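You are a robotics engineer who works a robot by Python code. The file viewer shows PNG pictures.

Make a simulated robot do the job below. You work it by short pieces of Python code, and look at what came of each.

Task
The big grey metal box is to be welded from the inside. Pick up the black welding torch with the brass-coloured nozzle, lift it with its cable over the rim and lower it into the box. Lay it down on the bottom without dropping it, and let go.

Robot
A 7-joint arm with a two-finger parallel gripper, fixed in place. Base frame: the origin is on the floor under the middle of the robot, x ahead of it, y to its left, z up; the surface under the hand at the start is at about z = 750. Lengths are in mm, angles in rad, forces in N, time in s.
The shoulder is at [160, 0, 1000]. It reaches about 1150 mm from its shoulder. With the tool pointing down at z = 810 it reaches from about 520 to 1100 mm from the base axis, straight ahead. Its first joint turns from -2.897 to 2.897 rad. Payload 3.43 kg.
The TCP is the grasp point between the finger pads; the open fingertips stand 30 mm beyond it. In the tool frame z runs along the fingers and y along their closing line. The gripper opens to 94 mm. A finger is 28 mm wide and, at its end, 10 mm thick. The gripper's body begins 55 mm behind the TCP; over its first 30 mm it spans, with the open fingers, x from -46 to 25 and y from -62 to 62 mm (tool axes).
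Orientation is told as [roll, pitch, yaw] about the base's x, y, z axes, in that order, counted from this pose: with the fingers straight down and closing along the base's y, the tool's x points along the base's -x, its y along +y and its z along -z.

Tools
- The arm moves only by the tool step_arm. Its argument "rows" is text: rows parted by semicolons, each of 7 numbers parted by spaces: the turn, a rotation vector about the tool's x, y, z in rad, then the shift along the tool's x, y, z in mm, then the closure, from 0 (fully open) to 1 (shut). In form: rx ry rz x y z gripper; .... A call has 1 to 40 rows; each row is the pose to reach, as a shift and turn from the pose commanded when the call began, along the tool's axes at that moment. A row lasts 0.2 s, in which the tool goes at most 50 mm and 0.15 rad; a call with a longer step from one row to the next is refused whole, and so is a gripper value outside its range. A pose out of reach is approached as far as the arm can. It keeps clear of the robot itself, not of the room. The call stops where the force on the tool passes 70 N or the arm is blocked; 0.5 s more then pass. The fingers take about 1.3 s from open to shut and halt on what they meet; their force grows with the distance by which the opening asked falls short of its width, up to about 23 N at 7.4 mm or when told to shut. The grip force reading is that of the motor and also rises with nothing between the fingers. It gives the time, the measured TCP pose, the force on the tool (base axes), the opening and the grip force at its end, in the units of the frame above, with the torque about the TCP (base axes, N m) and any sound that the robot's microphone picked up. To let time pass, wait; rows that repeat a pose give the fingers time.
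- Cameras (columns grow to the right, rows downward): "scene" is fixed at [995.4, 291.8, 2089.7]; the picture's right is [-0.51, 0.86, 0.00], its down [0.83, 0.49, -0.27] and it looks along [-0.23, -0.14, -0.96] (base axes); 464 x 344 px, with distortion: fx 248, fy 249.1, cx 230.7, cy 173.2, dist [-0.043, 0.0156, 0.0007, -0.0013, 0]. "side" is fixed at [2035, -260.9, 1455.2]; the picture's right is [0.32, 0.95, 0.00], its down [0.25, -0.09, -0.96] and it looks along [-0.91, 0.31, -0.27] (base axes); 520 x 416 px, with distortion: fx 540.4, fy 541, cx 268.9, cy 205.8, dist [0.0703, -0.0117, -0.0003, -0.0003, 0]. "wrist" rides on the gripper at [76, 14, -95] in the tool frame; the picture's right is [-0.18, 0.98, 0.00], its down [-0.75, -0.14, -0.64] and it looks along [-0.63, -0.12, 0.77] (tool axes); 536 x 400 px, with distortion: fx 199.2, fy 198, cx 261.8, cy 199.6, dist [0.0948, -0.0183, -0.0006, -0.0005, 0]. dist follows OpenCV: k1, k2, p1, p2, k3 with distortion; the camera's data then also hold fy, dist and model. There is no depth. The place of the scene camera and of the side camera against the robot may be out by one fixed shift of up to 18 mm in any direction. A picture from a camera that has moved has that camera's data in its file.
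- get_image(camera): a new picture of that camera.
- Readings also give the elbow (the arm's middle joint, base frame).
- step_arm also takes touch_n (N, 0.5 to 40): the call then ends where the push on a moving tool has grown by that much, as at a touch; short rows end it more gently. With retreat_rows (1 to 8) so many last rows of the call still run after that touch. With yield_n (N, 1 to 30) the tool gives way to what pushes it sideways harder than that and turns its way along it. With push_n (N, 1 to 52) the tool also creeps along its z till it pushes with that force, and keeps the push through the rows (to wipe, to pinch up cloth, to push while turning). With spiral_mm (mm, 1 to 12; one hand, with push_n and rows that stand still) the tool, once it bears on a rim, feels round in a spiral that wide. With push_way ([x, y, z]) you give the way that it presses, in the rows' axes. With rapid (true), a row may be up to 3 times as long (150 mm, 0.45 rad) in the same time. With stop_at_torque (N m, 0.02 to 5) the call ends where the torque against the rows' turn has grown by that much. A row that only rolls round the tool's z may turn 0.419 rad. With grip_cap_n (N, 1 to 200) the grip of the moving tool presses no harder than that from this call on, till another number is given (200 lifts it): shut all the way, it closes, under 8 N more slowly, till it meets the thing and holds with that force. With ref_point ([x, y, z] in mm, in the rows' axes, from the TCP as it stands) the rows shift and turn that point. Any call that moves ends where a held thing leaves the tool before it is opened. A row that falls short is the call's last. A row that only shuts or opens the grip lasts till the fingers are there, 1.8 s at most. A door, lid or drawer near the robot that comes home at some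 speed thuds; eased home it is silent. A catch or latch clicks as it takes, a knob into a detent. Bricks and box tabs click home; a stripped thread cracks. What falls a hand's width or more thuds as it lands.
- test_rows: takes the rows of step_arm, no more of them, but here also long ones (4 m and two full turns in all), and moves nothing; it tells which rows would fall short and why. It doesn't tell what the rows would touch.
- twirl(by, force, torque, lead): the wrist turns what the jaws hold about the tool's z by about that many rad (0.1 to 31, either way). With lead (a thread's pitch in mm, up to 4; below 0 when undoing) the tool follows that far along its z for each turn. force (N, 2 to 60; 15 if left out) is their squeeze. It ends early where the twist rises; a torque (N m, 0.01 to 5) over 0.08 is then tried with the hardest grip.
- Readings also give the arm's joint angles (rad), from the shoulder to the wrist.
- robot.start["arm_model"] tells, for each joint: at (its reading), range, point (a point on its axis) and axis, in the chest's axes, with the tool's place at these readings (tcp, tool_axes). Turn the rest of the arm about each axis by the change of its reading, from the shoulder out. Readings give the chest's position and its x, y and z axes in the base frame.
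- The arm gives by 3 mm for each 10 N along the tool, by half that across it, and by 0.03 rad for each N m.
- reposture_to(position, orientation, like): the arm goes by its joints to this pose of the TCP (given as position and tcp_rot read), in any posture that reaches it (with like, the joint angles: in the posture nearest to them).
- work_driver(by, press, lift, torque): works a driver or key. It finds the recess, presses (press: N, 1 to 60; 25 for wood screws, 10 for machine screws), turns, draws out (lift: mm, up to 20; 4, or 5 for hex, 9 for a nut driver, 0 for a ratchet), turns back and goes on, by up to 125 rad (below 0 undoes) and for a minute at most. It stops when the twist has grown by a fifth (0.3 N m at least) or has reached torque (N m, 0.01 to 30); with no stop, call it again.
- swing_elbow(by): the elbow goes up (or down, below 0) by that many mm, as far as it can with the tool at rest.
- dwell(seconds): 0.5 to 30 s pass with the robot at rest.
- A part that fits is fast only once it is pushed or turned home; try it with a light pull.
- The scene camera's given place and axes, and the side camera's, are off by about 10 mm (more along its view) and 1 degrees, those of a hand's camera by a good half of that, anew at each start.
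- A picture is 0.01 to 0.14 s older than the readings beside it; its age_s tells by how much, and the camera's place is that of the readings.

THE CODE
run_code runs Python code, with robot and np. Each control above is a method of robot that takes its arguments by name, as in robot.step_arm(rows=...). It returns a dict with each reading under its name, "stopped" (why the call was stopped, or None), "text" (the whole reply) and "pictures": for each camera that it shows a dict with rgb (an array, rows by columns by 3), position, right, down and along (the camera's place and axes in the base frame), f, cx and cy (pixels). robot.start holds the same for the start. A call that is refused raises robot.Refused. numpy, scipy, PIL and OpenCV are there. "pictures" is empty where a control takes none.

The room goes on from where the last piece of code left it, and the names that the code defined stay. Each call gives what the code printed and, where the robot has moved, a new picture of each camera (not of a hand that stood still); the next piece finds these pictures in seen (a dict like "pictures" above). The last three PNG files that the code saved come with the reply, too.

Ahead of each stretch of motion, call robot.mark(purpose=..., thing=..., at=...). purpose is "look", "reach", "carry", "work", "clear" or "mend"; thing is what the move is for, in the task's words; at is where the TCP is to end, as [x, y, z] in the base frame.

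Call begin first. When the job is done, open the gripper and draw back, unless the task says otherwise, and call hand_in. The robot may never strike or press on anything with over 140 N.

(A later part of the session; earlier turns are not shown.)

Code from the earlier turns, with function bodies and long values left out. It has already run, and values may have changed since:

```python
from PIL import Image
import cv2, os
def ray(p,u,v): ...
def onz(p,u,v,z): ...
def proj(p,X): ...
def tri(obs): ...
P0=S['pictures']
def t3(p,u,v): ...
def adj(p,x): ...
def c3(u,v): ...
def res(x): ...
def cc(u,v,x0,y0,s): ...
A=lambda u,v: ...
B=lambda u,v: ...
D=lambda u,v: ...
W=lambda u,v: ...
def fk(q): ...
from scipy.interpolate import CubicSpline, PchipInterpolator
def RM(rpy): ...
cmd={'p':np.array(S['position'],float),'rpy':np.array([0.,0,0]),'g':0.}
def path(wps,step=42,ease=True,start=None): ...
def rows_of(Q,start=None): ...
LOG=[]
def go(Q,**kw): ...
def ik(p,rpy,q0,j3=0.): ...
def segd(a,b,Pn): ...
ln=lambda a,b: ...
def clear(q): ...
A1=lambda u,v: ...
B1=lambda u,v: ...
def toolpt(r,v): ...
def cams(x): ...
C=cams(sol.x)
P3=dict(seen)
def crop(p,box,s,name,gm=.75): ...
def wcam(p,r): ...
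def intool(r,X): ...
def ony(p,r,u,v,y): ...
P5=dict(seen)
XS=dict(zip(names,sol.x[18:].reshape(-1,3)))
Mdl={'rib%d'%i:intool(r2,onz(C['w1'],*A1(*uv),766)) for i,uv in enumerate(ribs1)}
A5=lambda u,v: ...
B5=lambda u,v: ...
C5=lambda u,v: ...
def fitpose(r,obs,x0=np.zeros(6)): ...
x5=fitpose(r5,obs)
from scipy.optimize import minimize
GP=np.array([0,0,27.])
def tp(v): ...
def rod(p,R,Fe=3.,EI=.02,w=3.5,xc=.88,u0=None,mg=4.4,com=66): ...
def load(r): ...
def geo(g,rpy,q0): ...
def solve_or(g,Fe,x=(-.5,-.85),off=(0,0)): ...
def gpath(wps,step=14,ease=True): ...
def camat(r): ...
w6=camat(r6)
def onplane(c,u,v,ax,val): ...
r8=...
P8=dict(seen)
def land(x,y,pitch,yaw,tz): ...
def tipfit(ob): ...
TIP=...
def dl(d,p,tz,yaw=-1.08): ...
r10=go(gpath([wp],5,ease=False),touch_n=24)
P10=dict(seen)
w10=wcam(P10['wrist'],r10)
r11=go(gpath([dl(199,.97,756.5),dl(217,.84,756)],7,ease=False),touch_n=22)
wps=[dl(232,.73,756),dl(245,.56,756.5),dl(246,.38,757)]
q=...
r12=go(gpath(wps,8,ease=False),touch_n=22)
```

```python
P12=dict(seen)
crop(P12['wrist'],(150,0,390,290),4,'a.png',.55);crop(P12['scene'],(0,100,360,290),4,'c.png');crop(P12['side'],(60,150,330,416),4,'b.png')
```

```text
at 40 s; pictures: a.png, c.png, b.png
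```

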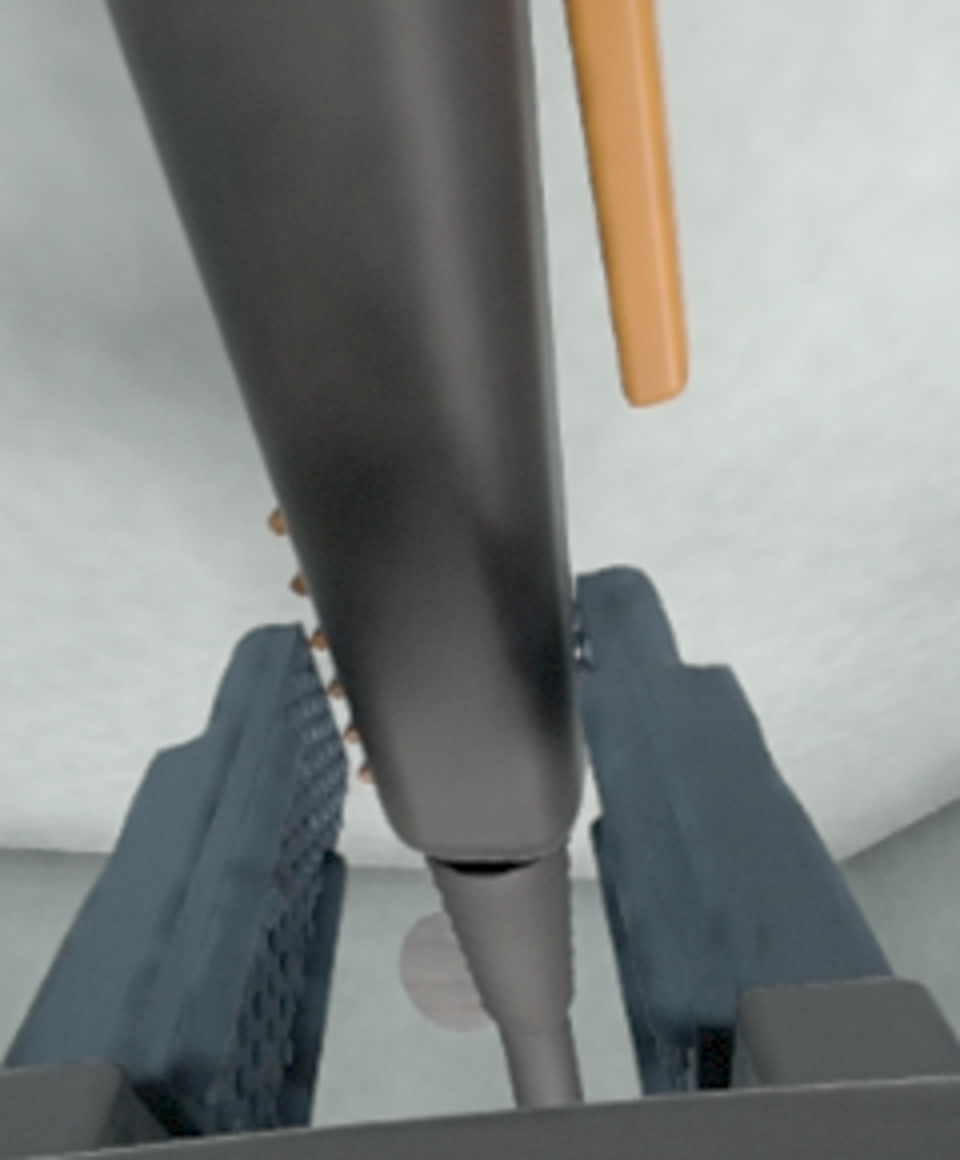

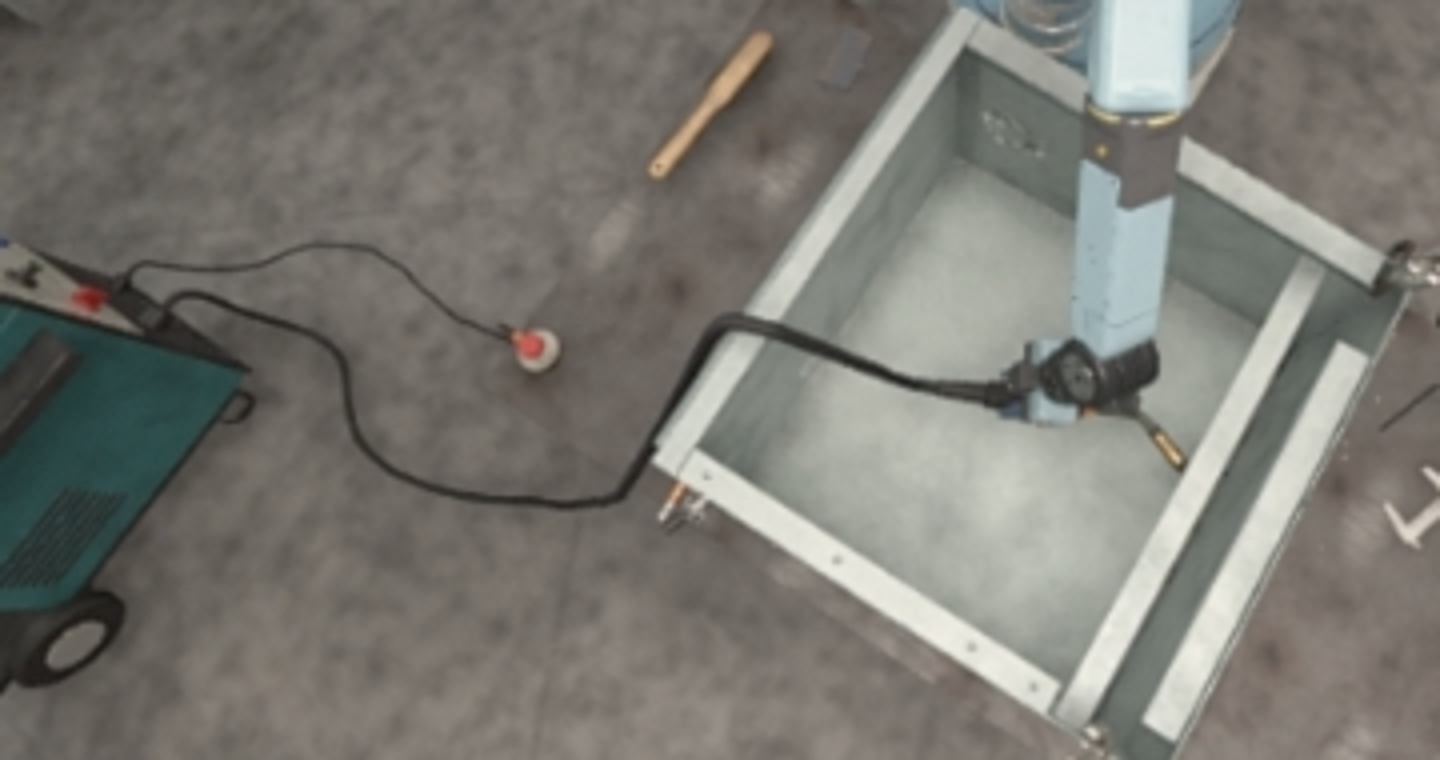

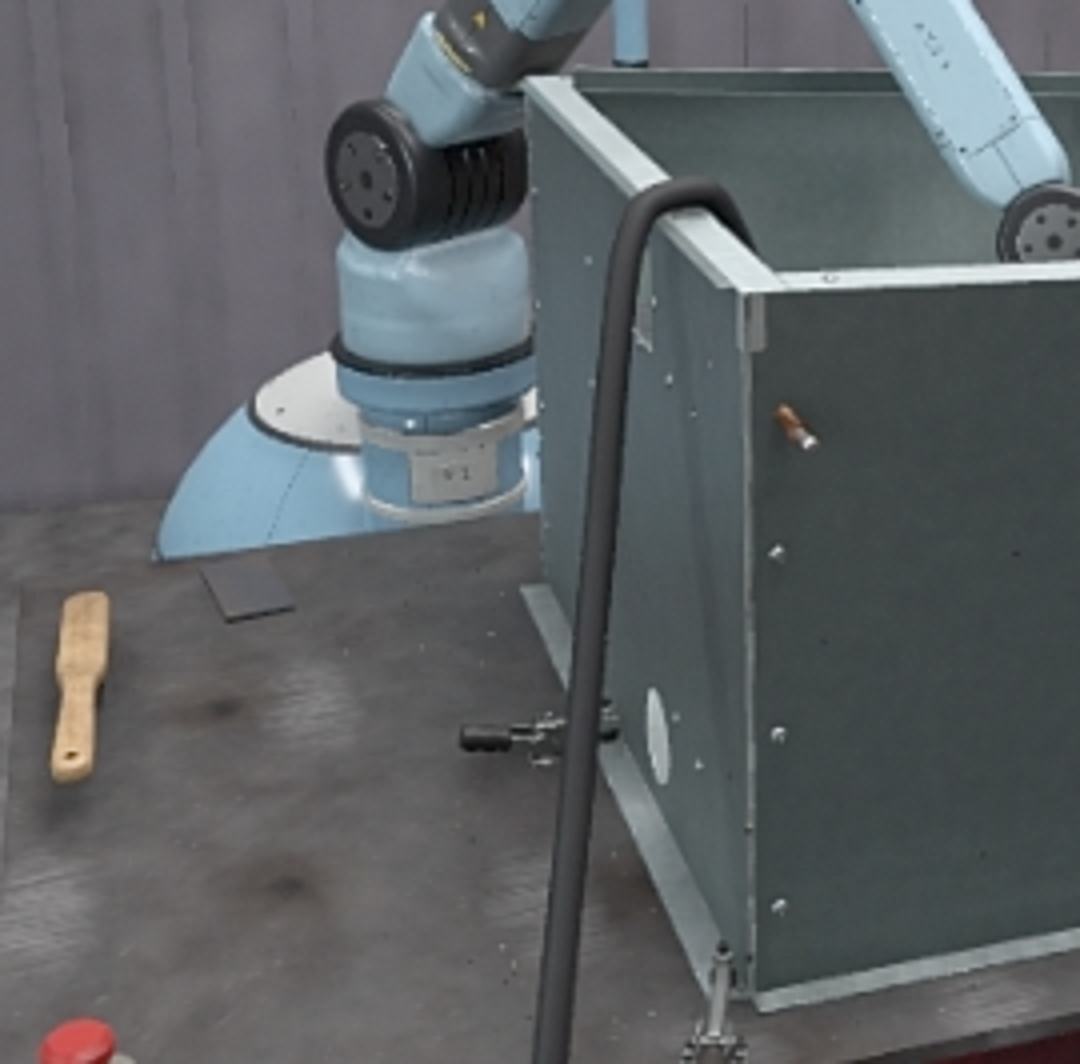

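```python
w12=wcam(P12['wrist'],r12)
obs=[('rib%d'%i,w12,A5(*uv)) for i,uv in enumerate([(279,521),(300,583),(319,639),(337,689),(353,734),(367,774)])]
obs+=[('trig end',w12,A5(657,396)),('hend top',w12,A5(485,861)),('sleeve end',w12,A5(535,1036)),('nozzle tip',C['sc'],cc(1190,474,0,100,4))]
x12=fitpose(r12,obs,x5);xt=x12
print('axis at grip',toolpt(r12,tp([0,0,15])),'sleeve',toolpt(r12,tp([-98,0,15])),'bend',toolpt(r12,tp([195,2,16])),'tip',toolpt(r12,tp(Mdl['nozzle tip'])),cmd)
```

```text
rot [-9.224  4.541 -0.032] shift [ 1.53   2.395 10.133] res [-0.6  0.3  0.1  0.2  0.4  0.2  0.2 -0.3  0.5  0.1  0.7 -0.2  0.1 -0.6 -1.   1.1 -0.9 -0.4 -0.8 -0.9]
axis at grip [771.145 274.088 830.993] sleeve [814.98  191.567 860.537] bend [685.905 439.121 771.595] tip [723.042 524.847 761.558] {'p': array([764.66 , 282.805, 846.018]), 'rpy': array([ 0.  , -0.38, -1.08]), 'g': 1.0}
at 40 s; pictures: none, as the robot has not moved
```

```python
def rod2(s,t0,Lin,EI=.007,w=3.5,To=3.5,xc=.893):
    Ni,No=24,10;n_=Ni+No;ls=np.r_[np.full(Ni,Lin/Ni),np.full(No,.02)][:,None];s=np.array(s)/1e3
    pin=np.array([xc,.025,1.151]);Fo=To*np.array([.45,-.25,-.857])
    def parts(u):
        U=u.reshape(n_,3);n=np.linalg.norm(U,axis=1,keepdims=True);T=U/n
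        P=s+np.cumsum(ls*T,0);G=np.zeros((n_,3));e=(w*ls[:,0]*P[:,2]).sum();G[:,2]+=w*ls[:,0]
        e-=Fo@P[-1];G[-1]-=Fo
        d=P[Ni-1]-pin;e+=5000*d@d;G[Ni-1]+=10000*d
        for a in(0,.33,.66):
            Pm=P[1:]*(1-a)+P[:-1]*a
            q=np.c_[Pm[:,0],np.clip(Pm[:,1],.036,.047),np.minimum(Pm[:,2],1.133)];dd=Pm-q;dn=np.linalg.norm(dd,axis=1)+1e-9
            pen=np.maximum(0,.02-dn);e+=.5*1500*(pen**2).sum();g=-(1500*pen/dn)[:,None]*dd;G[1:]+=g*(1-a);G[:-1]+=g*a
        D=np.diff(np.vstack([t0,T]),axis=0);kk=EI/ls;kk[0]*=2
        e+=.5*(kk*D**2).sum();gT=ls*np.cumsum(G[::-1],0)[::-1]+kk*D;gT[:-1]-=(kk*D)[1:]
        return e,((gT-(gT*T).sum(1,keepdims=True)*T)/n).ravel(),P,-G.sum(0),kk[0]*np.cross(t0,T[0])
    pts=np.array([s,s+t0*.03+[0,0,.01],[xc,.085,1.12],[xc,.055,1.16],pin]);sl=np.r_[0,np.cumsum(np.linalg.norm(np.diff(pts,axis=0),axis=1))]
    u0=np.diff(PchipInterpolator(sl,pts)(np.linspace(0,sl[-1],Ni+1)),axis=0);u0=np.vstack([u0,[[.3,-.8,-.5]],np.tile(Fo,(No-1,1))]);u0/=np.linalg.norm(u0,axis=1,keepdims=True)
    o=minimize(lambda u:parts(u)[:2],u0.ravel(),jac=True,method='L-BFGS-B',options=dict(maxiter=4000,ftol=1e-14,gtol=1e-6))
    return parts(o.x)[2:]
def flat(x,y,yaw):
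    t0=np.array([np.cos(yaw),np.sin(yaw),0]);return np.array([x,y,767])+96*t0,t0
def Ltaut(x,y,yaw,T=15):
    s,t0=flat(x,y,yaw);lo=np.linalg.norm(s-[893,25,1151])/1e3;hi=lo+.07
    for i in range(7):
        m=(lo+hi)/2
        if np.linalg.norm(rod2(s,t0,m)[1])>T: lo=m
        else: hi=m
    return m
def liftm(x,y,yaw,L):
    s,t0=flat(x,y,yaw);P,F,Mb=rod2(s,t0,L);v=np.cross([0,0,1],t0)
    return round(-float((np.cross(.313*t0,F)+Mb)@v),2),F.round(1)
q=np.array(r12['joint angles'])
for A_ in[(769,274,-1.08),(750,305,-1.0),(745,325,-.8),(765,345,-.58),(790,370,-.4)]:
    L=Ltaut(*A_);rpy=[0,-.08,A_[2]];R=RM(rpy);p=np.array([A_[0],A_[1],765])-R@GP;q=ik(p,rpy,q,.03)
    print(A_,round(L,3),'tip',(p+R@tp(Mdl['nozzle tip'])).round(),clear(q)[0])
    for B_ in[(769,274,-1.08),(785,245,-1.08),(800,215,-1.08),(A_[0]+25,A_[1]-70,A_[2]-.15)]: print('   ',B_,liftm(*B_,L))
```

```text
(769, 274, -1.08) 0.449 tip [715. 535. 773.] [129, 100, 123, 199]
    (769, 274, -1.08) (4.72, array([ 2.1, -3.7, 14. ]))
    (785, 245, -1.08) (2.09, array([ 0.4, -0.6,  5.8]))
    (800, 215, -1.08) (1.36, array([-0.1,  0.2,  3.6]))
    (794, 204, -1.23) (1.47, array([0.2, 0.4, 3.9]))
(750, 305, -1.0) 0.462 tip [675. 561. 773.] [136, 89, 111, 172]
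    (769, 274, -1.08) (1.41, array([ 0.3, -0.6,  3.8]))
    (785, 245, -1.08) (0.79, array([-0.1,  0.1,  2. ]))
    (800, 215, -1.08) (0.58, array([-0.3,  0.4,  1.3]))
    (775, 235, -1.15) (0.81, array([0. , 0.2, 2. ]))
(745, 325, -0.8) 0.474 tip [621. 561. 773.] [138, 85, 105, 156]
    (769, 274, -1.08) (0.61, array([-0. , -0.1,  1.5]))
    (785, 245, -1.08) (0.36, array([-0.2,  0.3,  0.7]))
    (800, 215, -1.08) (0.26, array([-0.3,  0.5,  0.4]))
    (770, 255, -0.9500000000000001) (0.45, array([-0.2,  0.1,  1. ]))
(765, 345, -0.58) 0.487 tip [593. 548. 773.] [129, 90, 112, 141]
    (769, 274, -1.08) (0.2, array([-0.2,  0.2,  0.3]))
    (785, 245, -1.08) (0.1, array([-0.3,  0.4,  0. ]))
    (800, 215, -1.08) (-0.04, array([-0.3,  0.8, -0.4]))
    (790, 275, -0.73) (0.26, array([-0.4,  0. ,  0.5]))
(790, 370, -0.4) 0.508 tip [584. 539. 773.] [115, 95, 120, 123]
    (769, 274, -1.08) (-0.05, array([-0.2,  0.3, -0.4]))
    (785, 245, -1.08) (-0.14, array([-0.3,  0.6, -0.6]))
    (800, 215, -1.08) (-0.26, array([-0.3,  0.9, -1. ]))
    (815, 300, -0.55) (0.16, array([-0.4, -0.1,  0.2]))
at 40 s; pictures: none, as the robot has not moved
```

```python
Q=gpath([([759,293,792],[-.04,-.25,-1.075],1),([750,307,757],[-.12,-.085,-1.06],1)],7,ease=False)
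q=ik(Q[-1][:3],Q[-1][3:6],np.array(r12['joint angles']),.0);print(clear(q))
robot.mark(purpose='carry',thing='black welding torch, laid on the bottom of the box',at=[float(a) for a in Q[-1][:3].round()])
r13=go(Q,touch_n=20);print(load(r13),clear(np.array(r13['joint angles'])),toolpt(r13,tp([0,0,15])))
```

```text
([121, 93, 117, 161], array([ 502.,  191., 1313.]))
t: 43.6
position: [753.0, 308.1, 792.3]
tcp_rot: [-0.103, -0.087, -1.064]
wrist_force: [7.0, -2.5, 19.8]
ft_torque: [0.24, -0.48, -0.18]
grip_width: 37.1
grasp_force: 23.6
joint angles: [-0.349, 0.803, 0.227, 1.691, -0.351, 0.796, 1.848]
elbow: [519.2, 141.5, 1316.9]
joints allow a turn about the tool's z of: [2.269, -5.411]
chest position: [160.2, 0.3, 997.0]
chest axes: [[1.0, -0.0001, -0.0003], [0.0001, 1.0, 0.0002], [0.0003, -0.0002, 1.0]]
(array([ -7.283,   2.902, -19.642]), array([-0.47 ,  0.177,  0.237])) ([112, 106, 130, 158], array([ 523.,  141., 1317.])) [752.943 307.124 767.031]
at 44 s; pictures: scene, wrist, side
```

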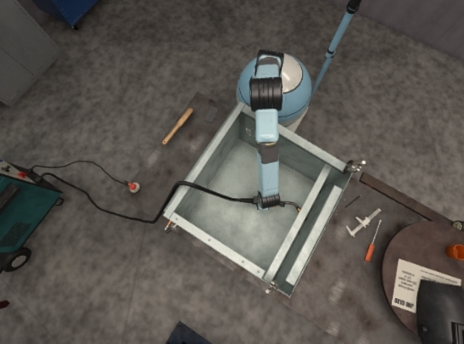

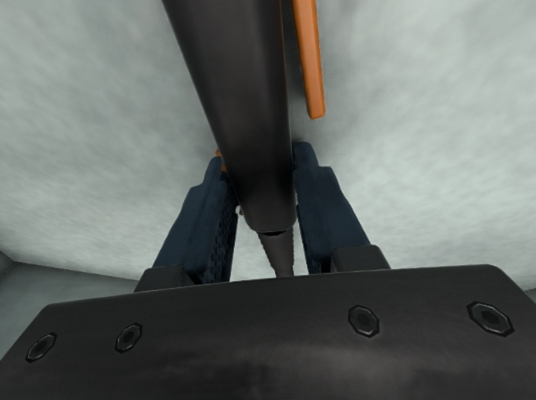

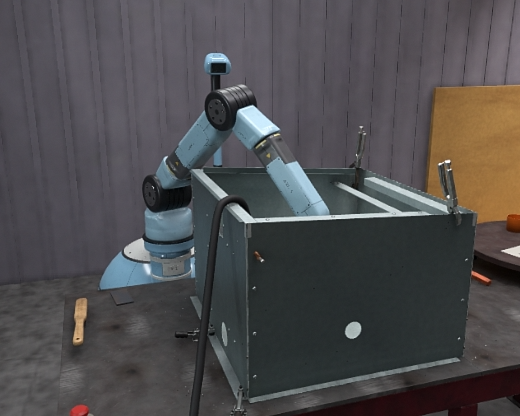

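```python
P13=dict(seen)
crop(P13['wrist'],(150,0,390,290),4,'a.png',.55);crop(P13['scene'],(150,120,360,250),7,'c.png')
```

```text
at 44 s; pictures: a.png, c.png
```

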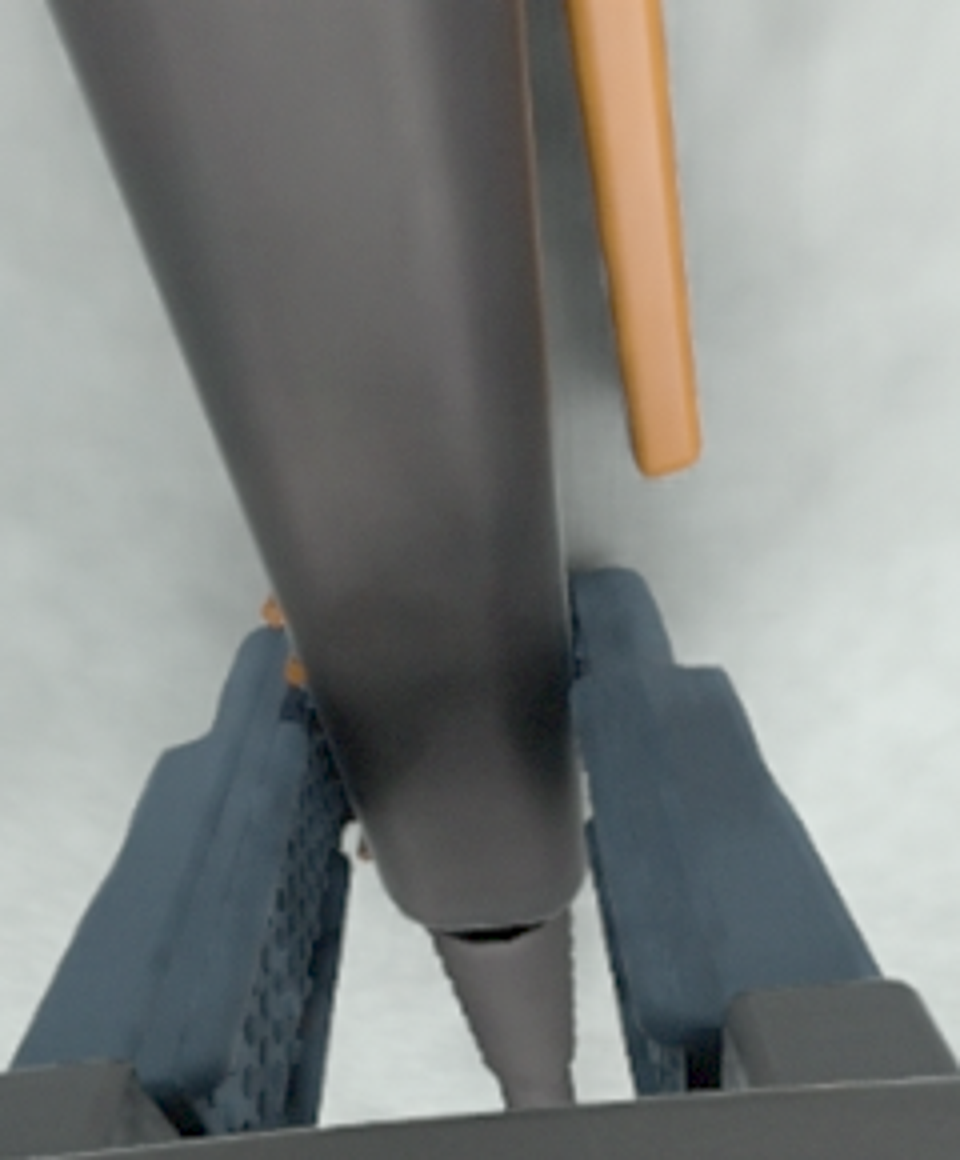

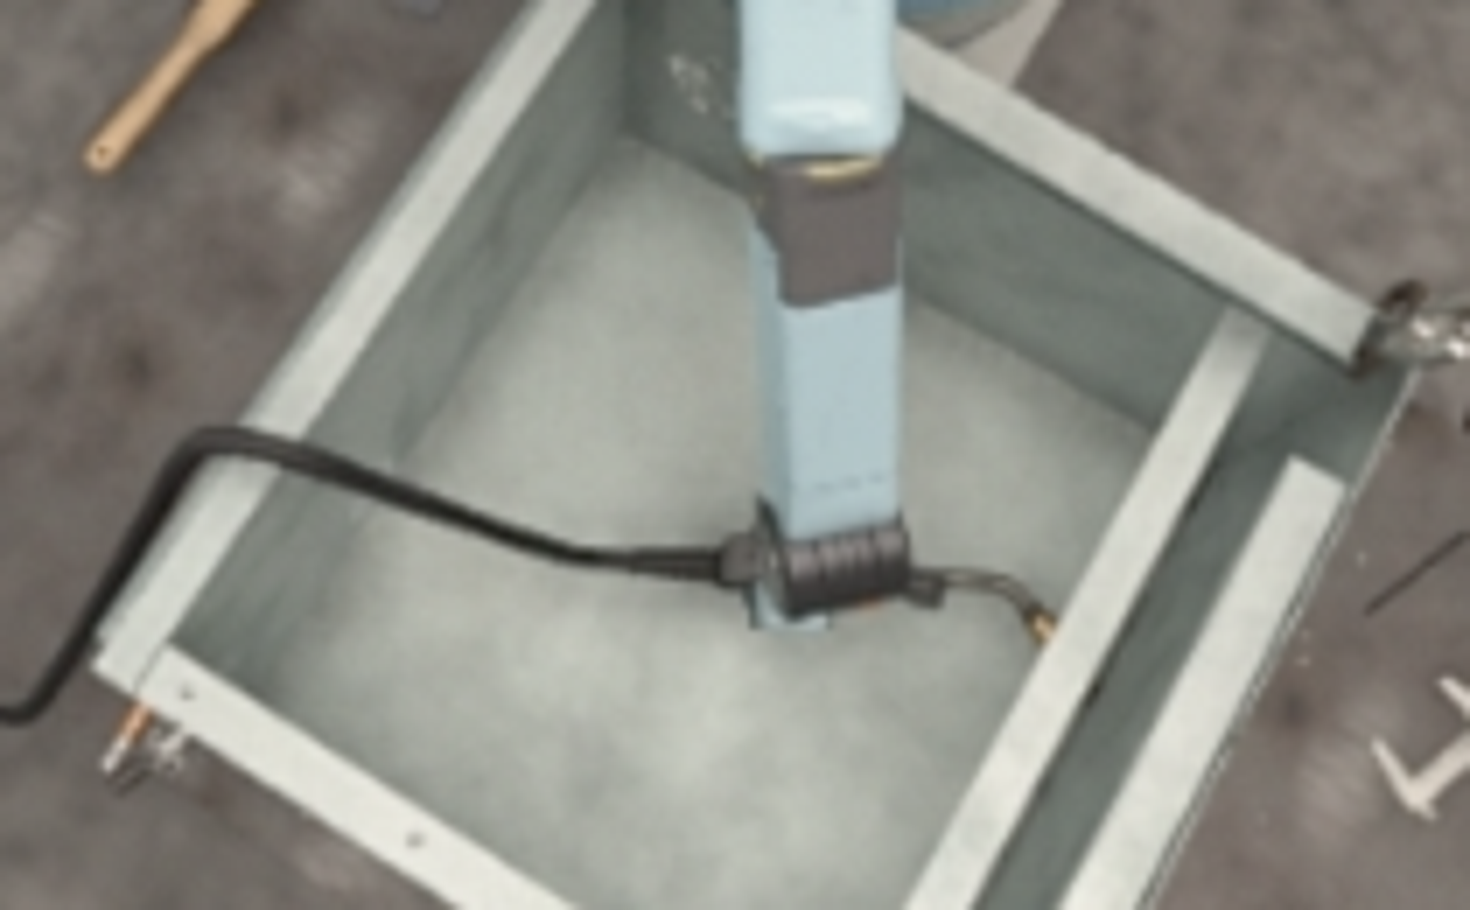

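```python
w13=wcam(P13['wrist'],r13)
obs=[('rib0',w13,A5(274,610)),('rib1',w13,A5(297,673)),('rib5',w13,A5(367,850))]
obs+=[('trig end',w13,A5(672,465)),('hend top',w13,A5(492,929)),('sleeve end',w13,A5(535,1085))]
x13=fitpose(r13,obs,x12);xt=x13
print('axis at grip',toolpt(r13,tp([0,0,15])),'sleeve',toolpt(r13,tp([-98,0,15])),'bend',toolpt(r13,tp([195,2,16])),'tip',toolpt(r13,tp(Mdl['nozzle tip'])),cmd)
print('fingertips',toolpt(r13,[14,30,30]),toolpt(r13,[14,-30,30]))
print('nozzle rear',onz(C['sc'],*C5(1035,617),762),'was',onz(C['sc'],*D(1145,152),761), 'tip was',XS['nozzle tip'])
print('crossing',onz(C['sc'],*C5(245,442),1153))
```

```text
rot [2.008 4.845 0.668] shift [-5.152  0.663  0.81 ] res [-0.1  0.5  0.1 -0.7 -0.2  0.  -0.   0.   0.3  0.  -0.   0. ]
axis at grip [755.455 301.829 777.013] sleeve [801.15  215.135 777.448] bend [666.165 475.186 774.882] tip [702.539 560.526 759.949] {'p': array([751.707, 310.565, 783.709]), 'rpy': array([-0.12 , -0.085, -1.06 ]), 'g': 1.0}
fingertips [771.012 330.78  758.283] [718.572 302.28  764.428]
nozzle rear [675.602 506.649 762.   ] was [ 674.676 -177.551  761.   ] tip was [ 641.504 -121.52   760.492]
crossing [ 910.007   28.864 1153.   ]
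at 44 s; pictures: none, as the robot has not moved
```

```python
robot.mark(purpose='carry',thing='black welding torch, laid on the bottom of the box',at=[799,226,783])
Q1=path([([750.5,309,775],[-.01,-.09,-1.06],1)],step=9,ease=False)
st=dict(p=Q1[-1][:3],rpy=Q1[-1][3:6],g=1)
Q2=path([([761,290,780.5],[-.01,-.09,-1.06],1),([775,266,783],[-.01,-.09,-1.06],1),([799,226,784],[-.01,-.09,-1.06],1)],step=12,start=st)
r14=go(np.vstack([Q1,Q2]));print(load(r14),clear(np.array(r14['joint angles'])),toolpt(r14,tp([0,0,15])))
```

```text
t: 47.4
position: [798.1, 227.5, 788.8]
tcp_rot: [-0.001, -0.081, -1.055]
wrist_force: [-1.7, 2.1, 8.1]
ft_torque: [0.25, 0.03, 0.1]
grip_width: 35.9
grasp_force: 22.8
joint angles: [-0.211, 0.787, 0.218, 1.735, -0.389, 0.658, 1.733]
elbow: [529.7, 87.8, 1322.6]
joints allow a turn about the tool's z of: [2.443, -5.236]
chest position: [160.4, 0.5, 997.0]
chest axes: [[1.0, 0.0, -0.0004], [0.0, 1.0, -0.0001], [0.0004, 0.0001, 1.0]]
(array([ 2.001, -0.451, -8.289]), array([-0.147,  0.158, -0.082])) ([107, 106, 116, 235], array([ 534.,   89., 1323.])) [801.971 222.126 773.464]
at 47 s; pictures: scene, wrist, side
```

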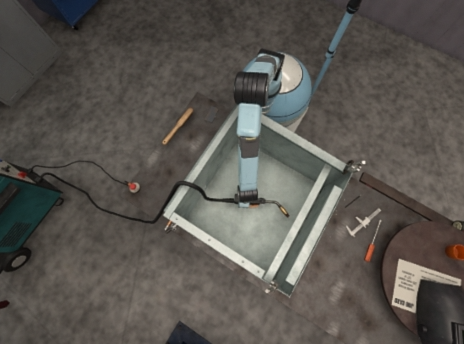

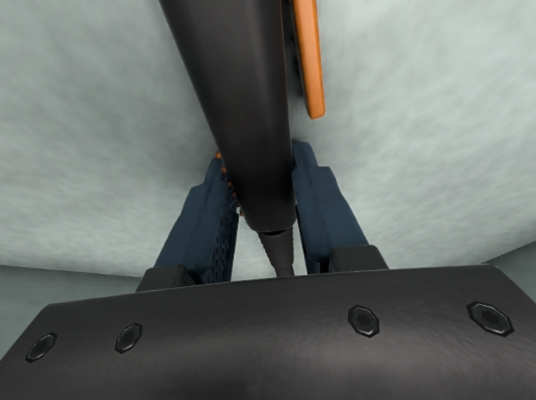

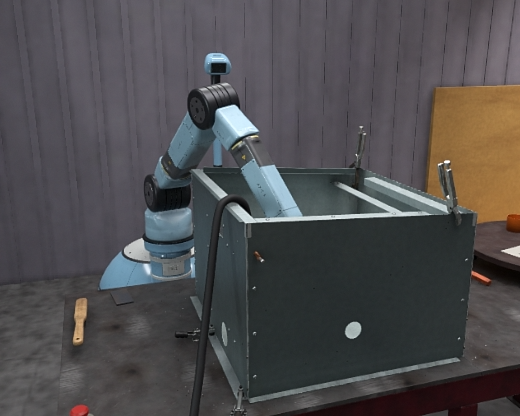

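```python
robot.mark(purpose='clear',thing='black welding torch',at=[796,228,880])
p0=cmd['p'].copy()
Q1=np.array([np.r_[p0+[0,0,4],cmd['rpy'],1.0],np.r_[p0+[0,0,4],cmd['rpy'],0.25]])
st=dict(p=Q1[-1][:3],rpy=Q1[-1][3:6],g=.25)
Q2=path([([796,230,880],[0,-.06,-1.06],.05)],step=26,start=st)
r15=go(np.vstack([Q1,Q2]))
```

```text
t: 50.4
position: [795.6, 228.4, 879.1]
tcp_rot: [-0.004, -0.061, -1.058]
wrist_force: [-0.5, 0.3, 0.5]
ft_torque: [-0.01, -0.01, 0.01]
grip_width: 88.1
grasp_force: 0.0
joint angles: [-0.154, 0.665, 0.293, 1.723, -0.339, 0.799, 1.686]
elbow: [497.1, 65.3, 1367.5]
joints allow a turn about the tool's z of: [2.443, -5.236]
chest position: [160.7, 0.5, 996.9]
chest axes: [[1.0, 0.0, -0.0007], [0.0, 1.0, 0.0], [0.0007, 0.0, 1.0]]
at 50 s; pictures: scene, wrist, side
```

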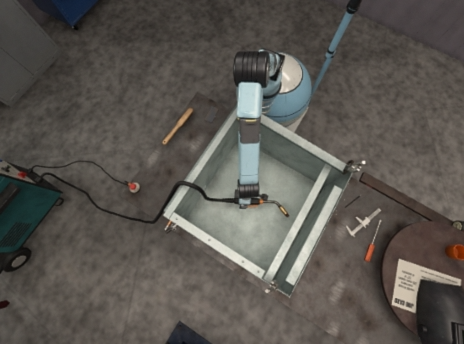

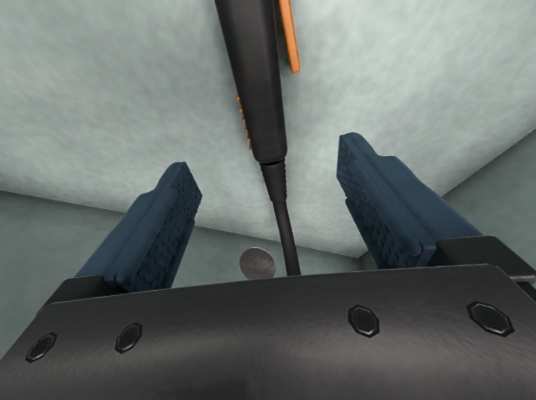

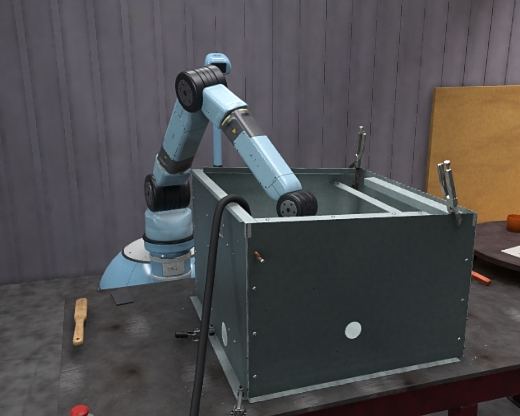

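```python
P15=dict(seen)
crop(P15['wrist'],(160,0,400,290),5,'a.png',.6);crop(P15['scene'],(150,120,360,250),7,'c.png')
```

```text
at 50 s; pictures: a.png, c.png
```

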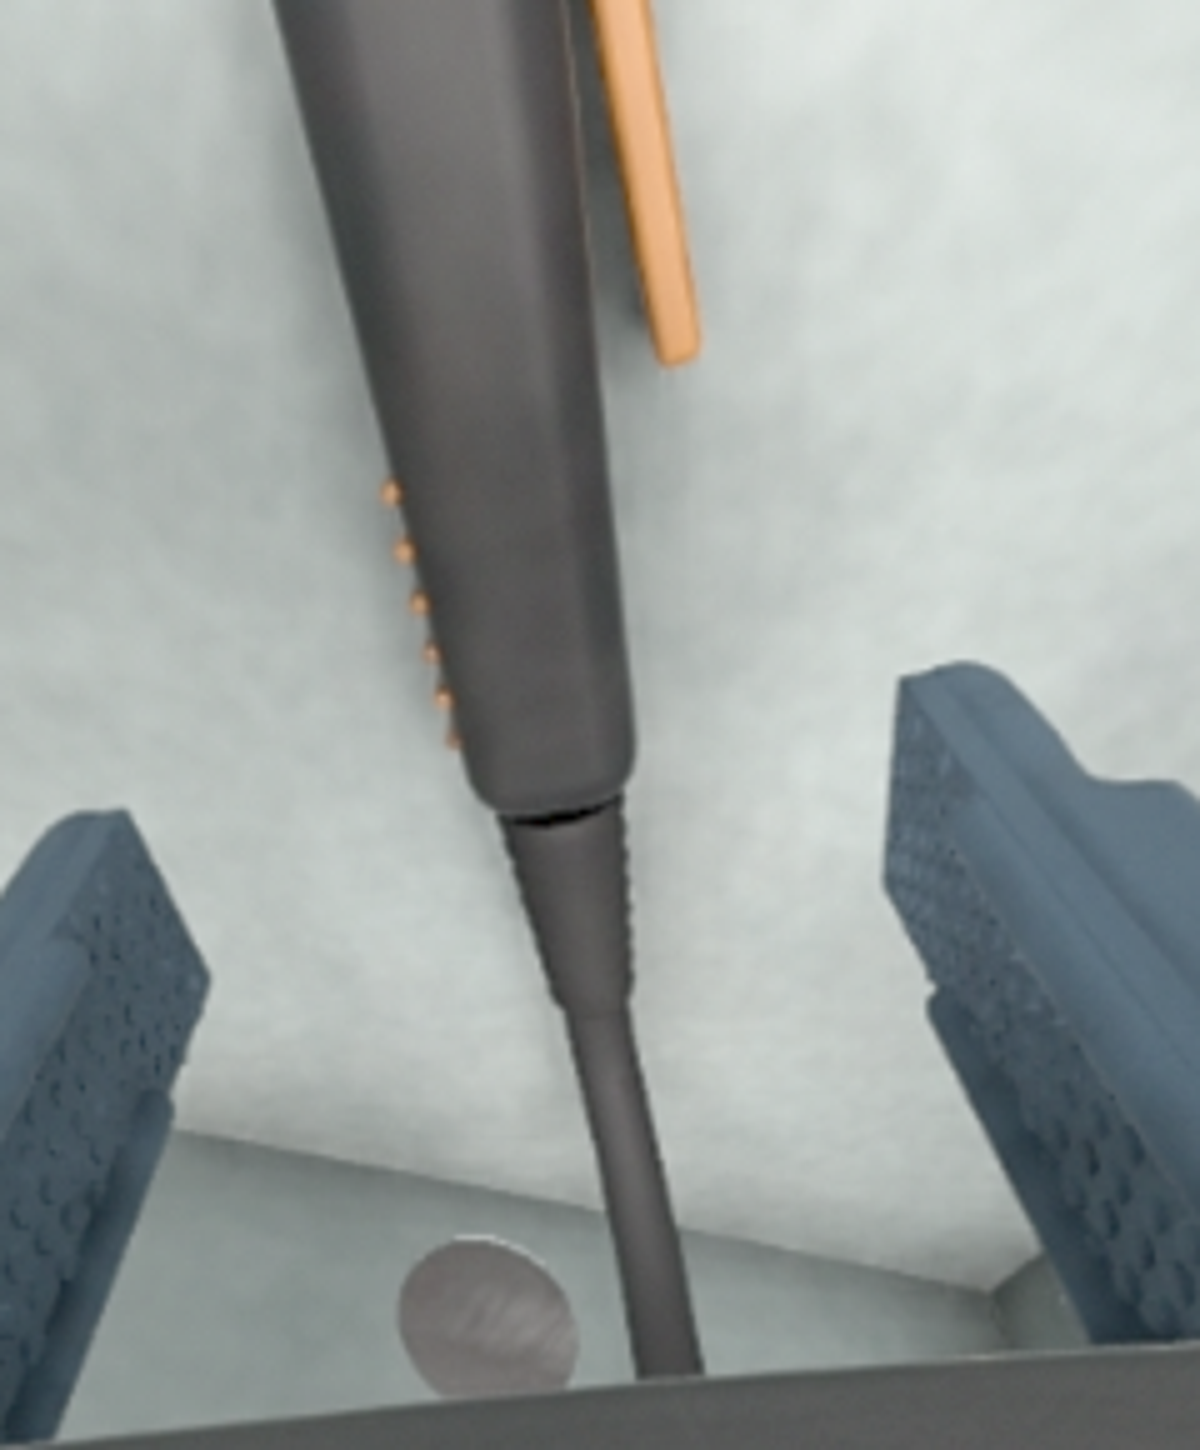

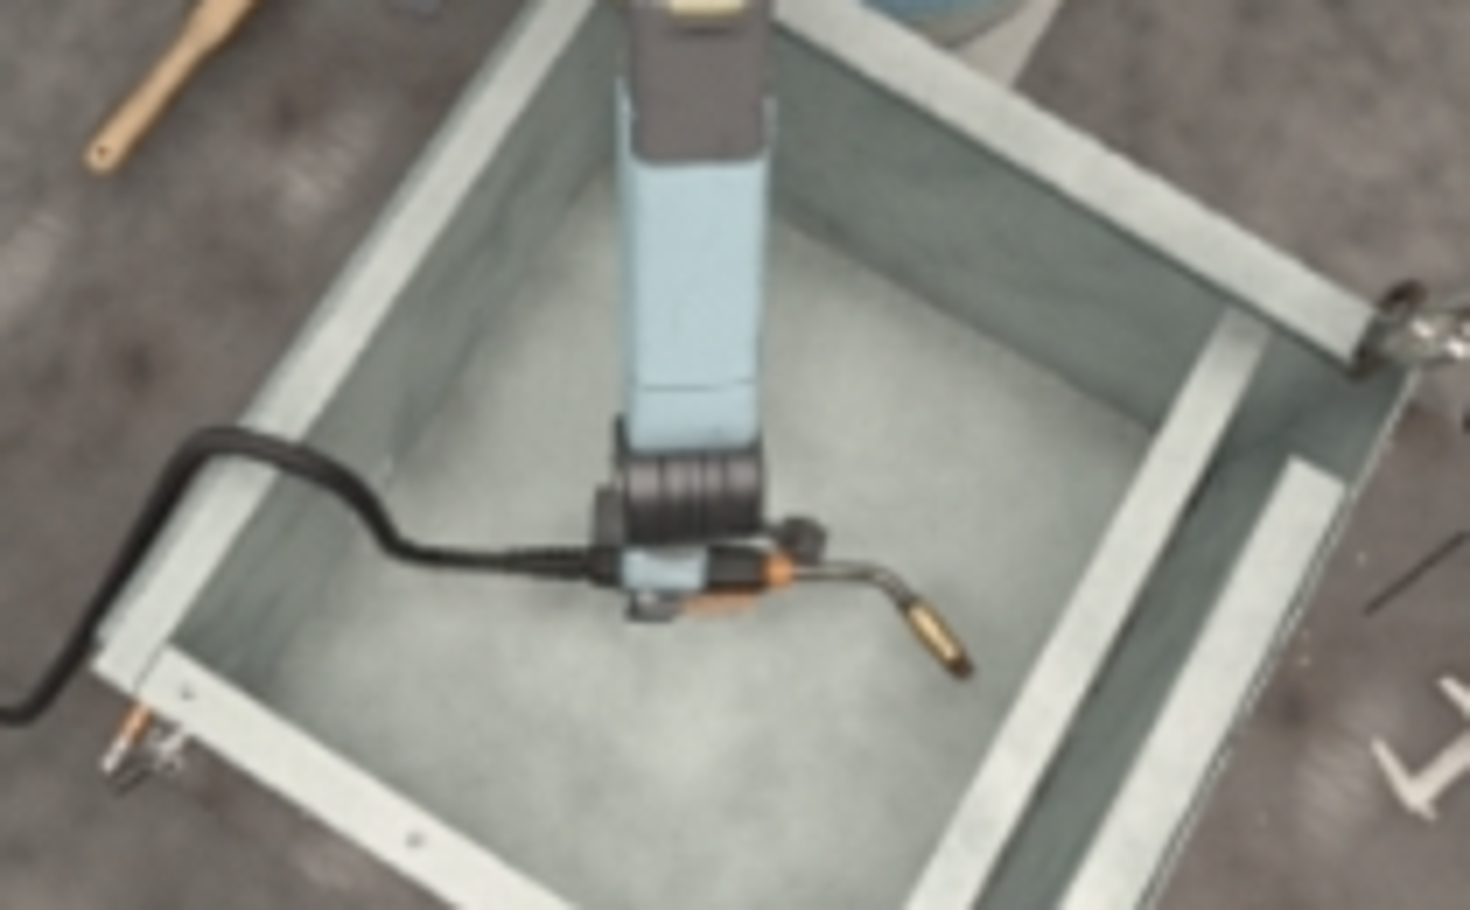

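```python
w15=wcam(P15['wrist'],r15)
obs=[('rib%d'%i,w15,A1(*uv)) for i,uv in enumerate([(391,493),(406,551),(420,604),(432,653),(444,698),(454,741)])]
obs+=[('trig end',w15,A1(681,360)),('hend top',w15,A1(558,812)),('sleeve end',w15,A1(597,1016)),('nozzle tip',C['sc'],C5(966,674)),('collar',C['sc'],C5(778,571))]
xt=fitpose(r15,obs,x13+[0,0,0,0,0,90])
ax=toolpt(r15,tp([0,0,15]));print('axis',ax,'sleeve',toolpt(r15,tp([-98,0,15])),'front',toolpt(r15,tp([100,0,15])),'tip',toolpt(r15,tp(Mdl['nozzle tip'])))
if ax[2]<779:
    robot.mark(purpose='clear',thing='big grey metal box',at=[690,225,1300])
    r16=go(path([([785,230,1120],[0,0,-1.0],0),([690,225,1300],[0,0,-.8],0)],step=44))
```

```text
rot [-1.101  4.061 -0.052] shift [-2.127  3.827 96.41 ] res [-0.2 -0.  -0.1 -0.3 -0.2 -0.1 -0.2 -0.3 -0.1  0.3  0.1  0.   0.3  0.4  0.  -0.1  0.7 -0.  -0.4  0.3 -0.5 -0.2]
axis [802.957 222.147 768.016] sleeve [851.147 136.82  767.048] front [753.783 309.216 769.003] tip [743.864 480.061 765.965]
t: 53.3
position: [686.8, 226.0, 1297.9]
tcp_rot: [0.002, -0.003, -0.798]
wrist_force: [0.6, 0.4, -0.2]
ft_torque: [0.0, 0.02, 0.02]
grip_width: 93.8
grasp_force: 0.1
joint angles: [-0.035, 0.19, 0.452, 1.445, -0.084, 1.522, 1.283]
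elbow: [292.6, 22.5, 1480.8]
joints allow a turn about the tool's z of: [1.745, -5.061]
chest position: [160.5, 0.5, 996.9]
chest axes: [[1.0, 0.0, -0.0006], [0.0, 1.0, -0.0001], [0.0006, 0.0001, 1.0]]
at 53 s; pictures: scene, wrist, side
```

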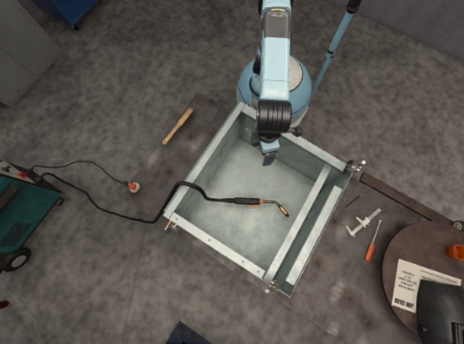

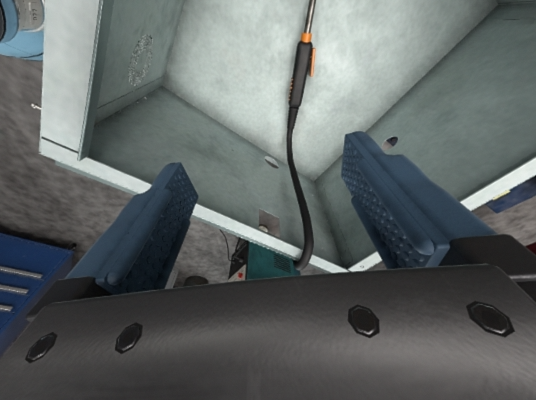

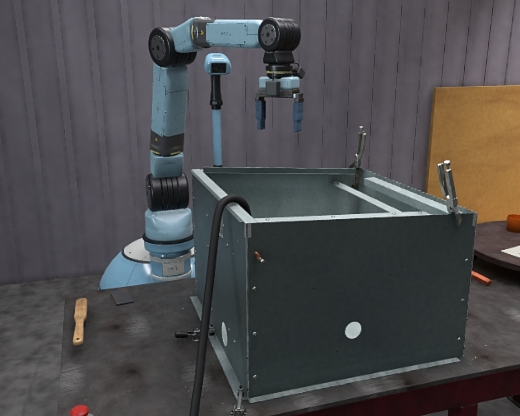

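```python
E=dict(seen)
Image.fromarray(np.hstack([P0['scene']['rgb'],E['scene']['rgb']])).resize((1856,688),Image.LANCZOS).save('a.png')
d=np.abs(cv2.GaussianBlur(P0['scene']['rgb'].astype(float),(3,3),0)-cv2.GaussianBlur(E['scene']['rgb'].astype(float),(3,3),0))
d2=np.abs(cv2.GaussianBlur(P15['scene']['rgb'].astype(float),(3,3),0)-cv2.GaussianBlur(E['scene']['rgb'].astype(float),(3,3),0))
Image.fromarray(np.clip(np.hstack([d,d2])*4,0,255).astype(np.uint8)).resize((1856,688)).save('b.png')
print([l for r in LOG for l in r['text'].splitlines() if 'sound' in l or 'heard' in l or 'thud' in l])
```

```text
[]
at 53 s; pictures: a.png, b.png
```

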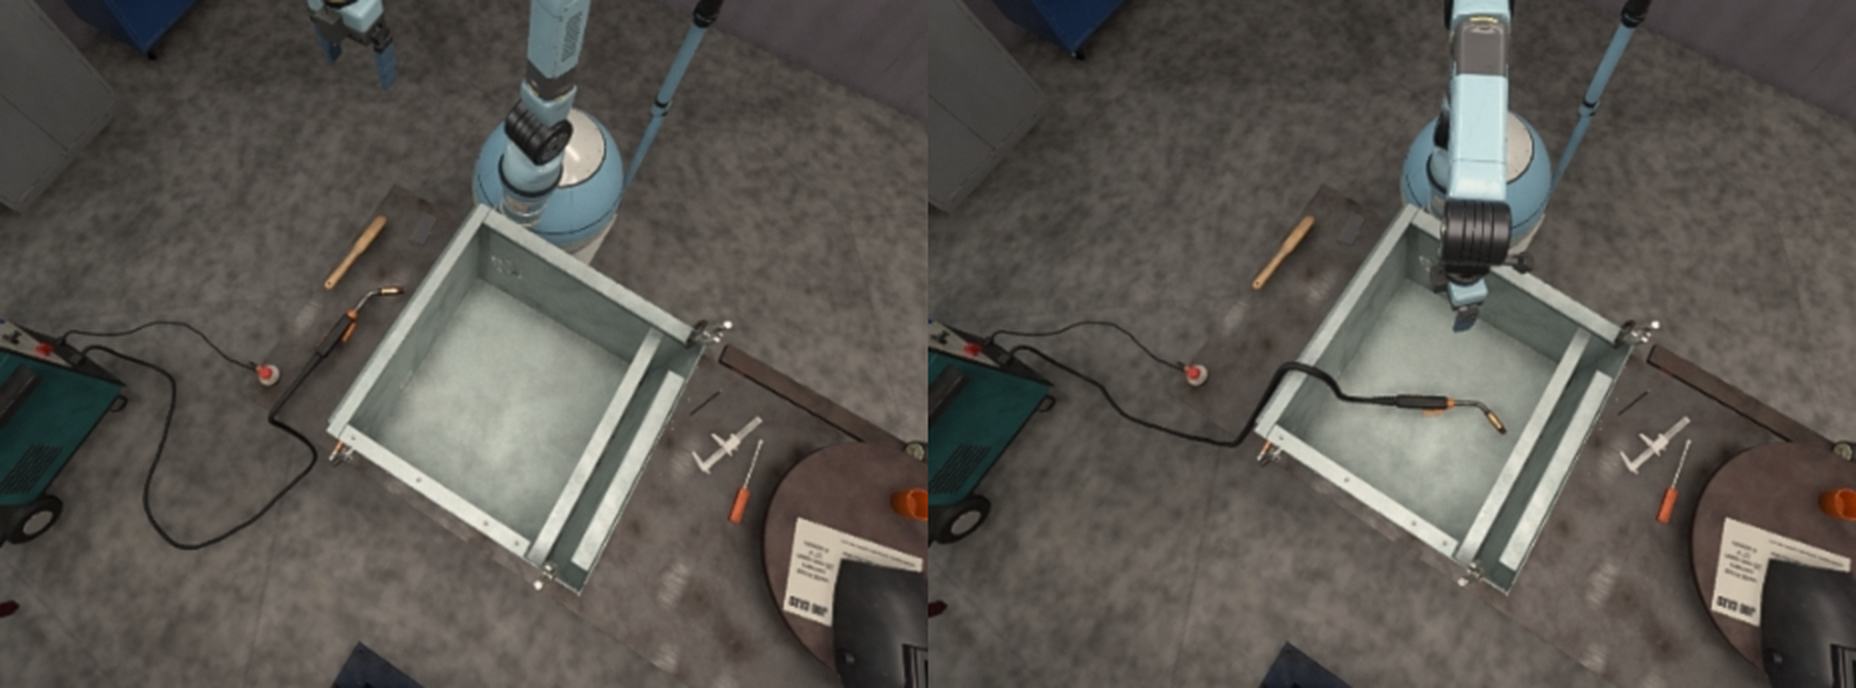

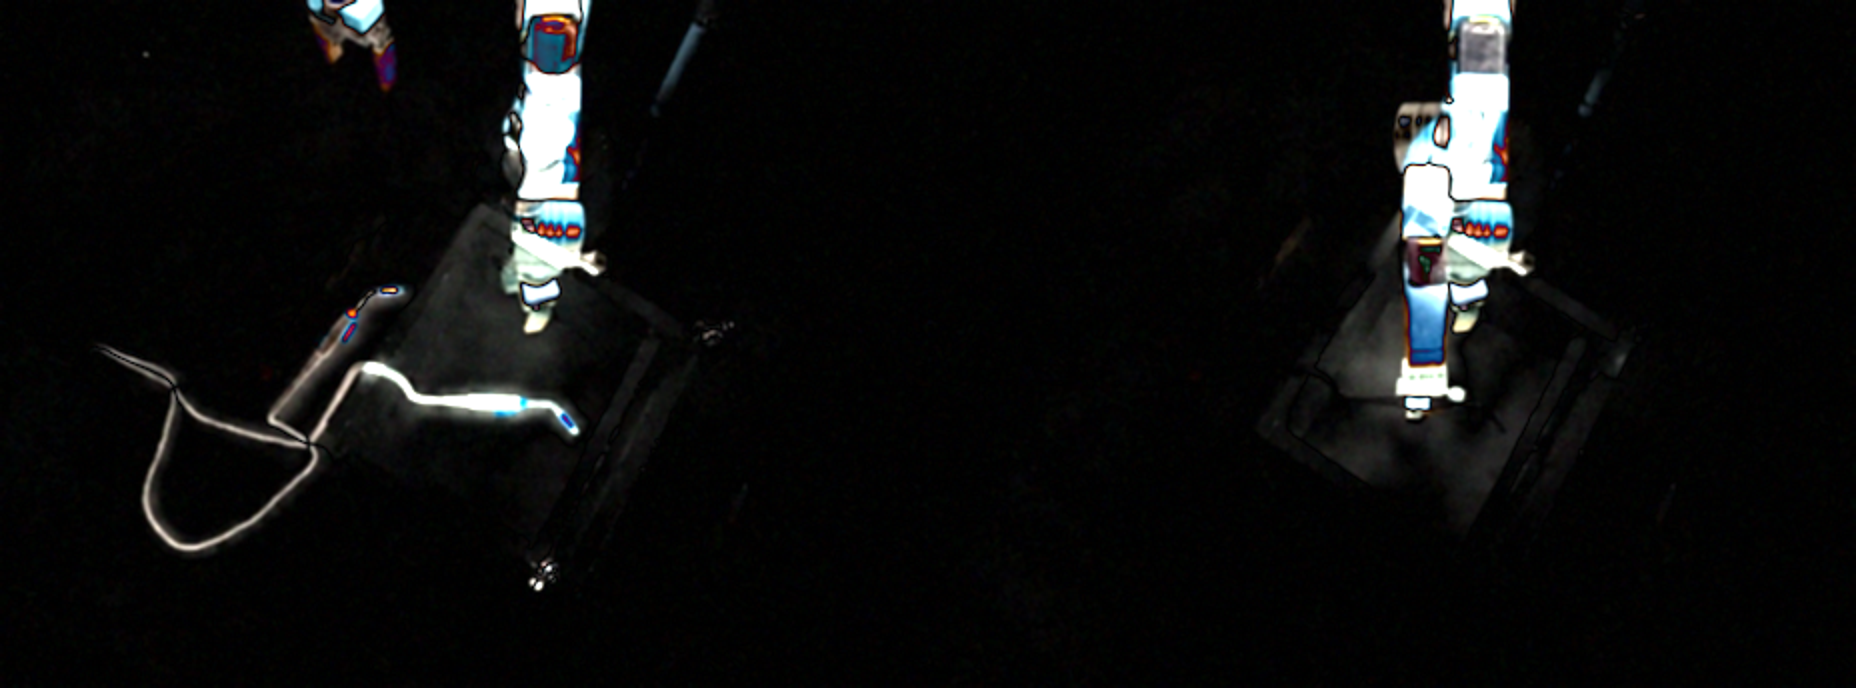

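```python
def strip(cam,box,s,Ps): return np.hstack([np.asarray(Image.fromarray(P[cam]['rgb']).crop(box).resize(((box[2]-box[0])*s,(box[3]-box[1])*s),Image.BICUBIC)) for P in Ps])
Ps=[P0,P3,P5,P10,E]
Image.fromarray(strip('side',(430,150,475,230),8,Ps)).save('a.png')
Image.fromarray(np.vstack([strip('scene',(258,272,288,302),12,Ps),strip('scene',(340,150,370,180),12,Ps)])).save('b.png')
```

```text
at 53 s; pictures: a.png, b.png
```

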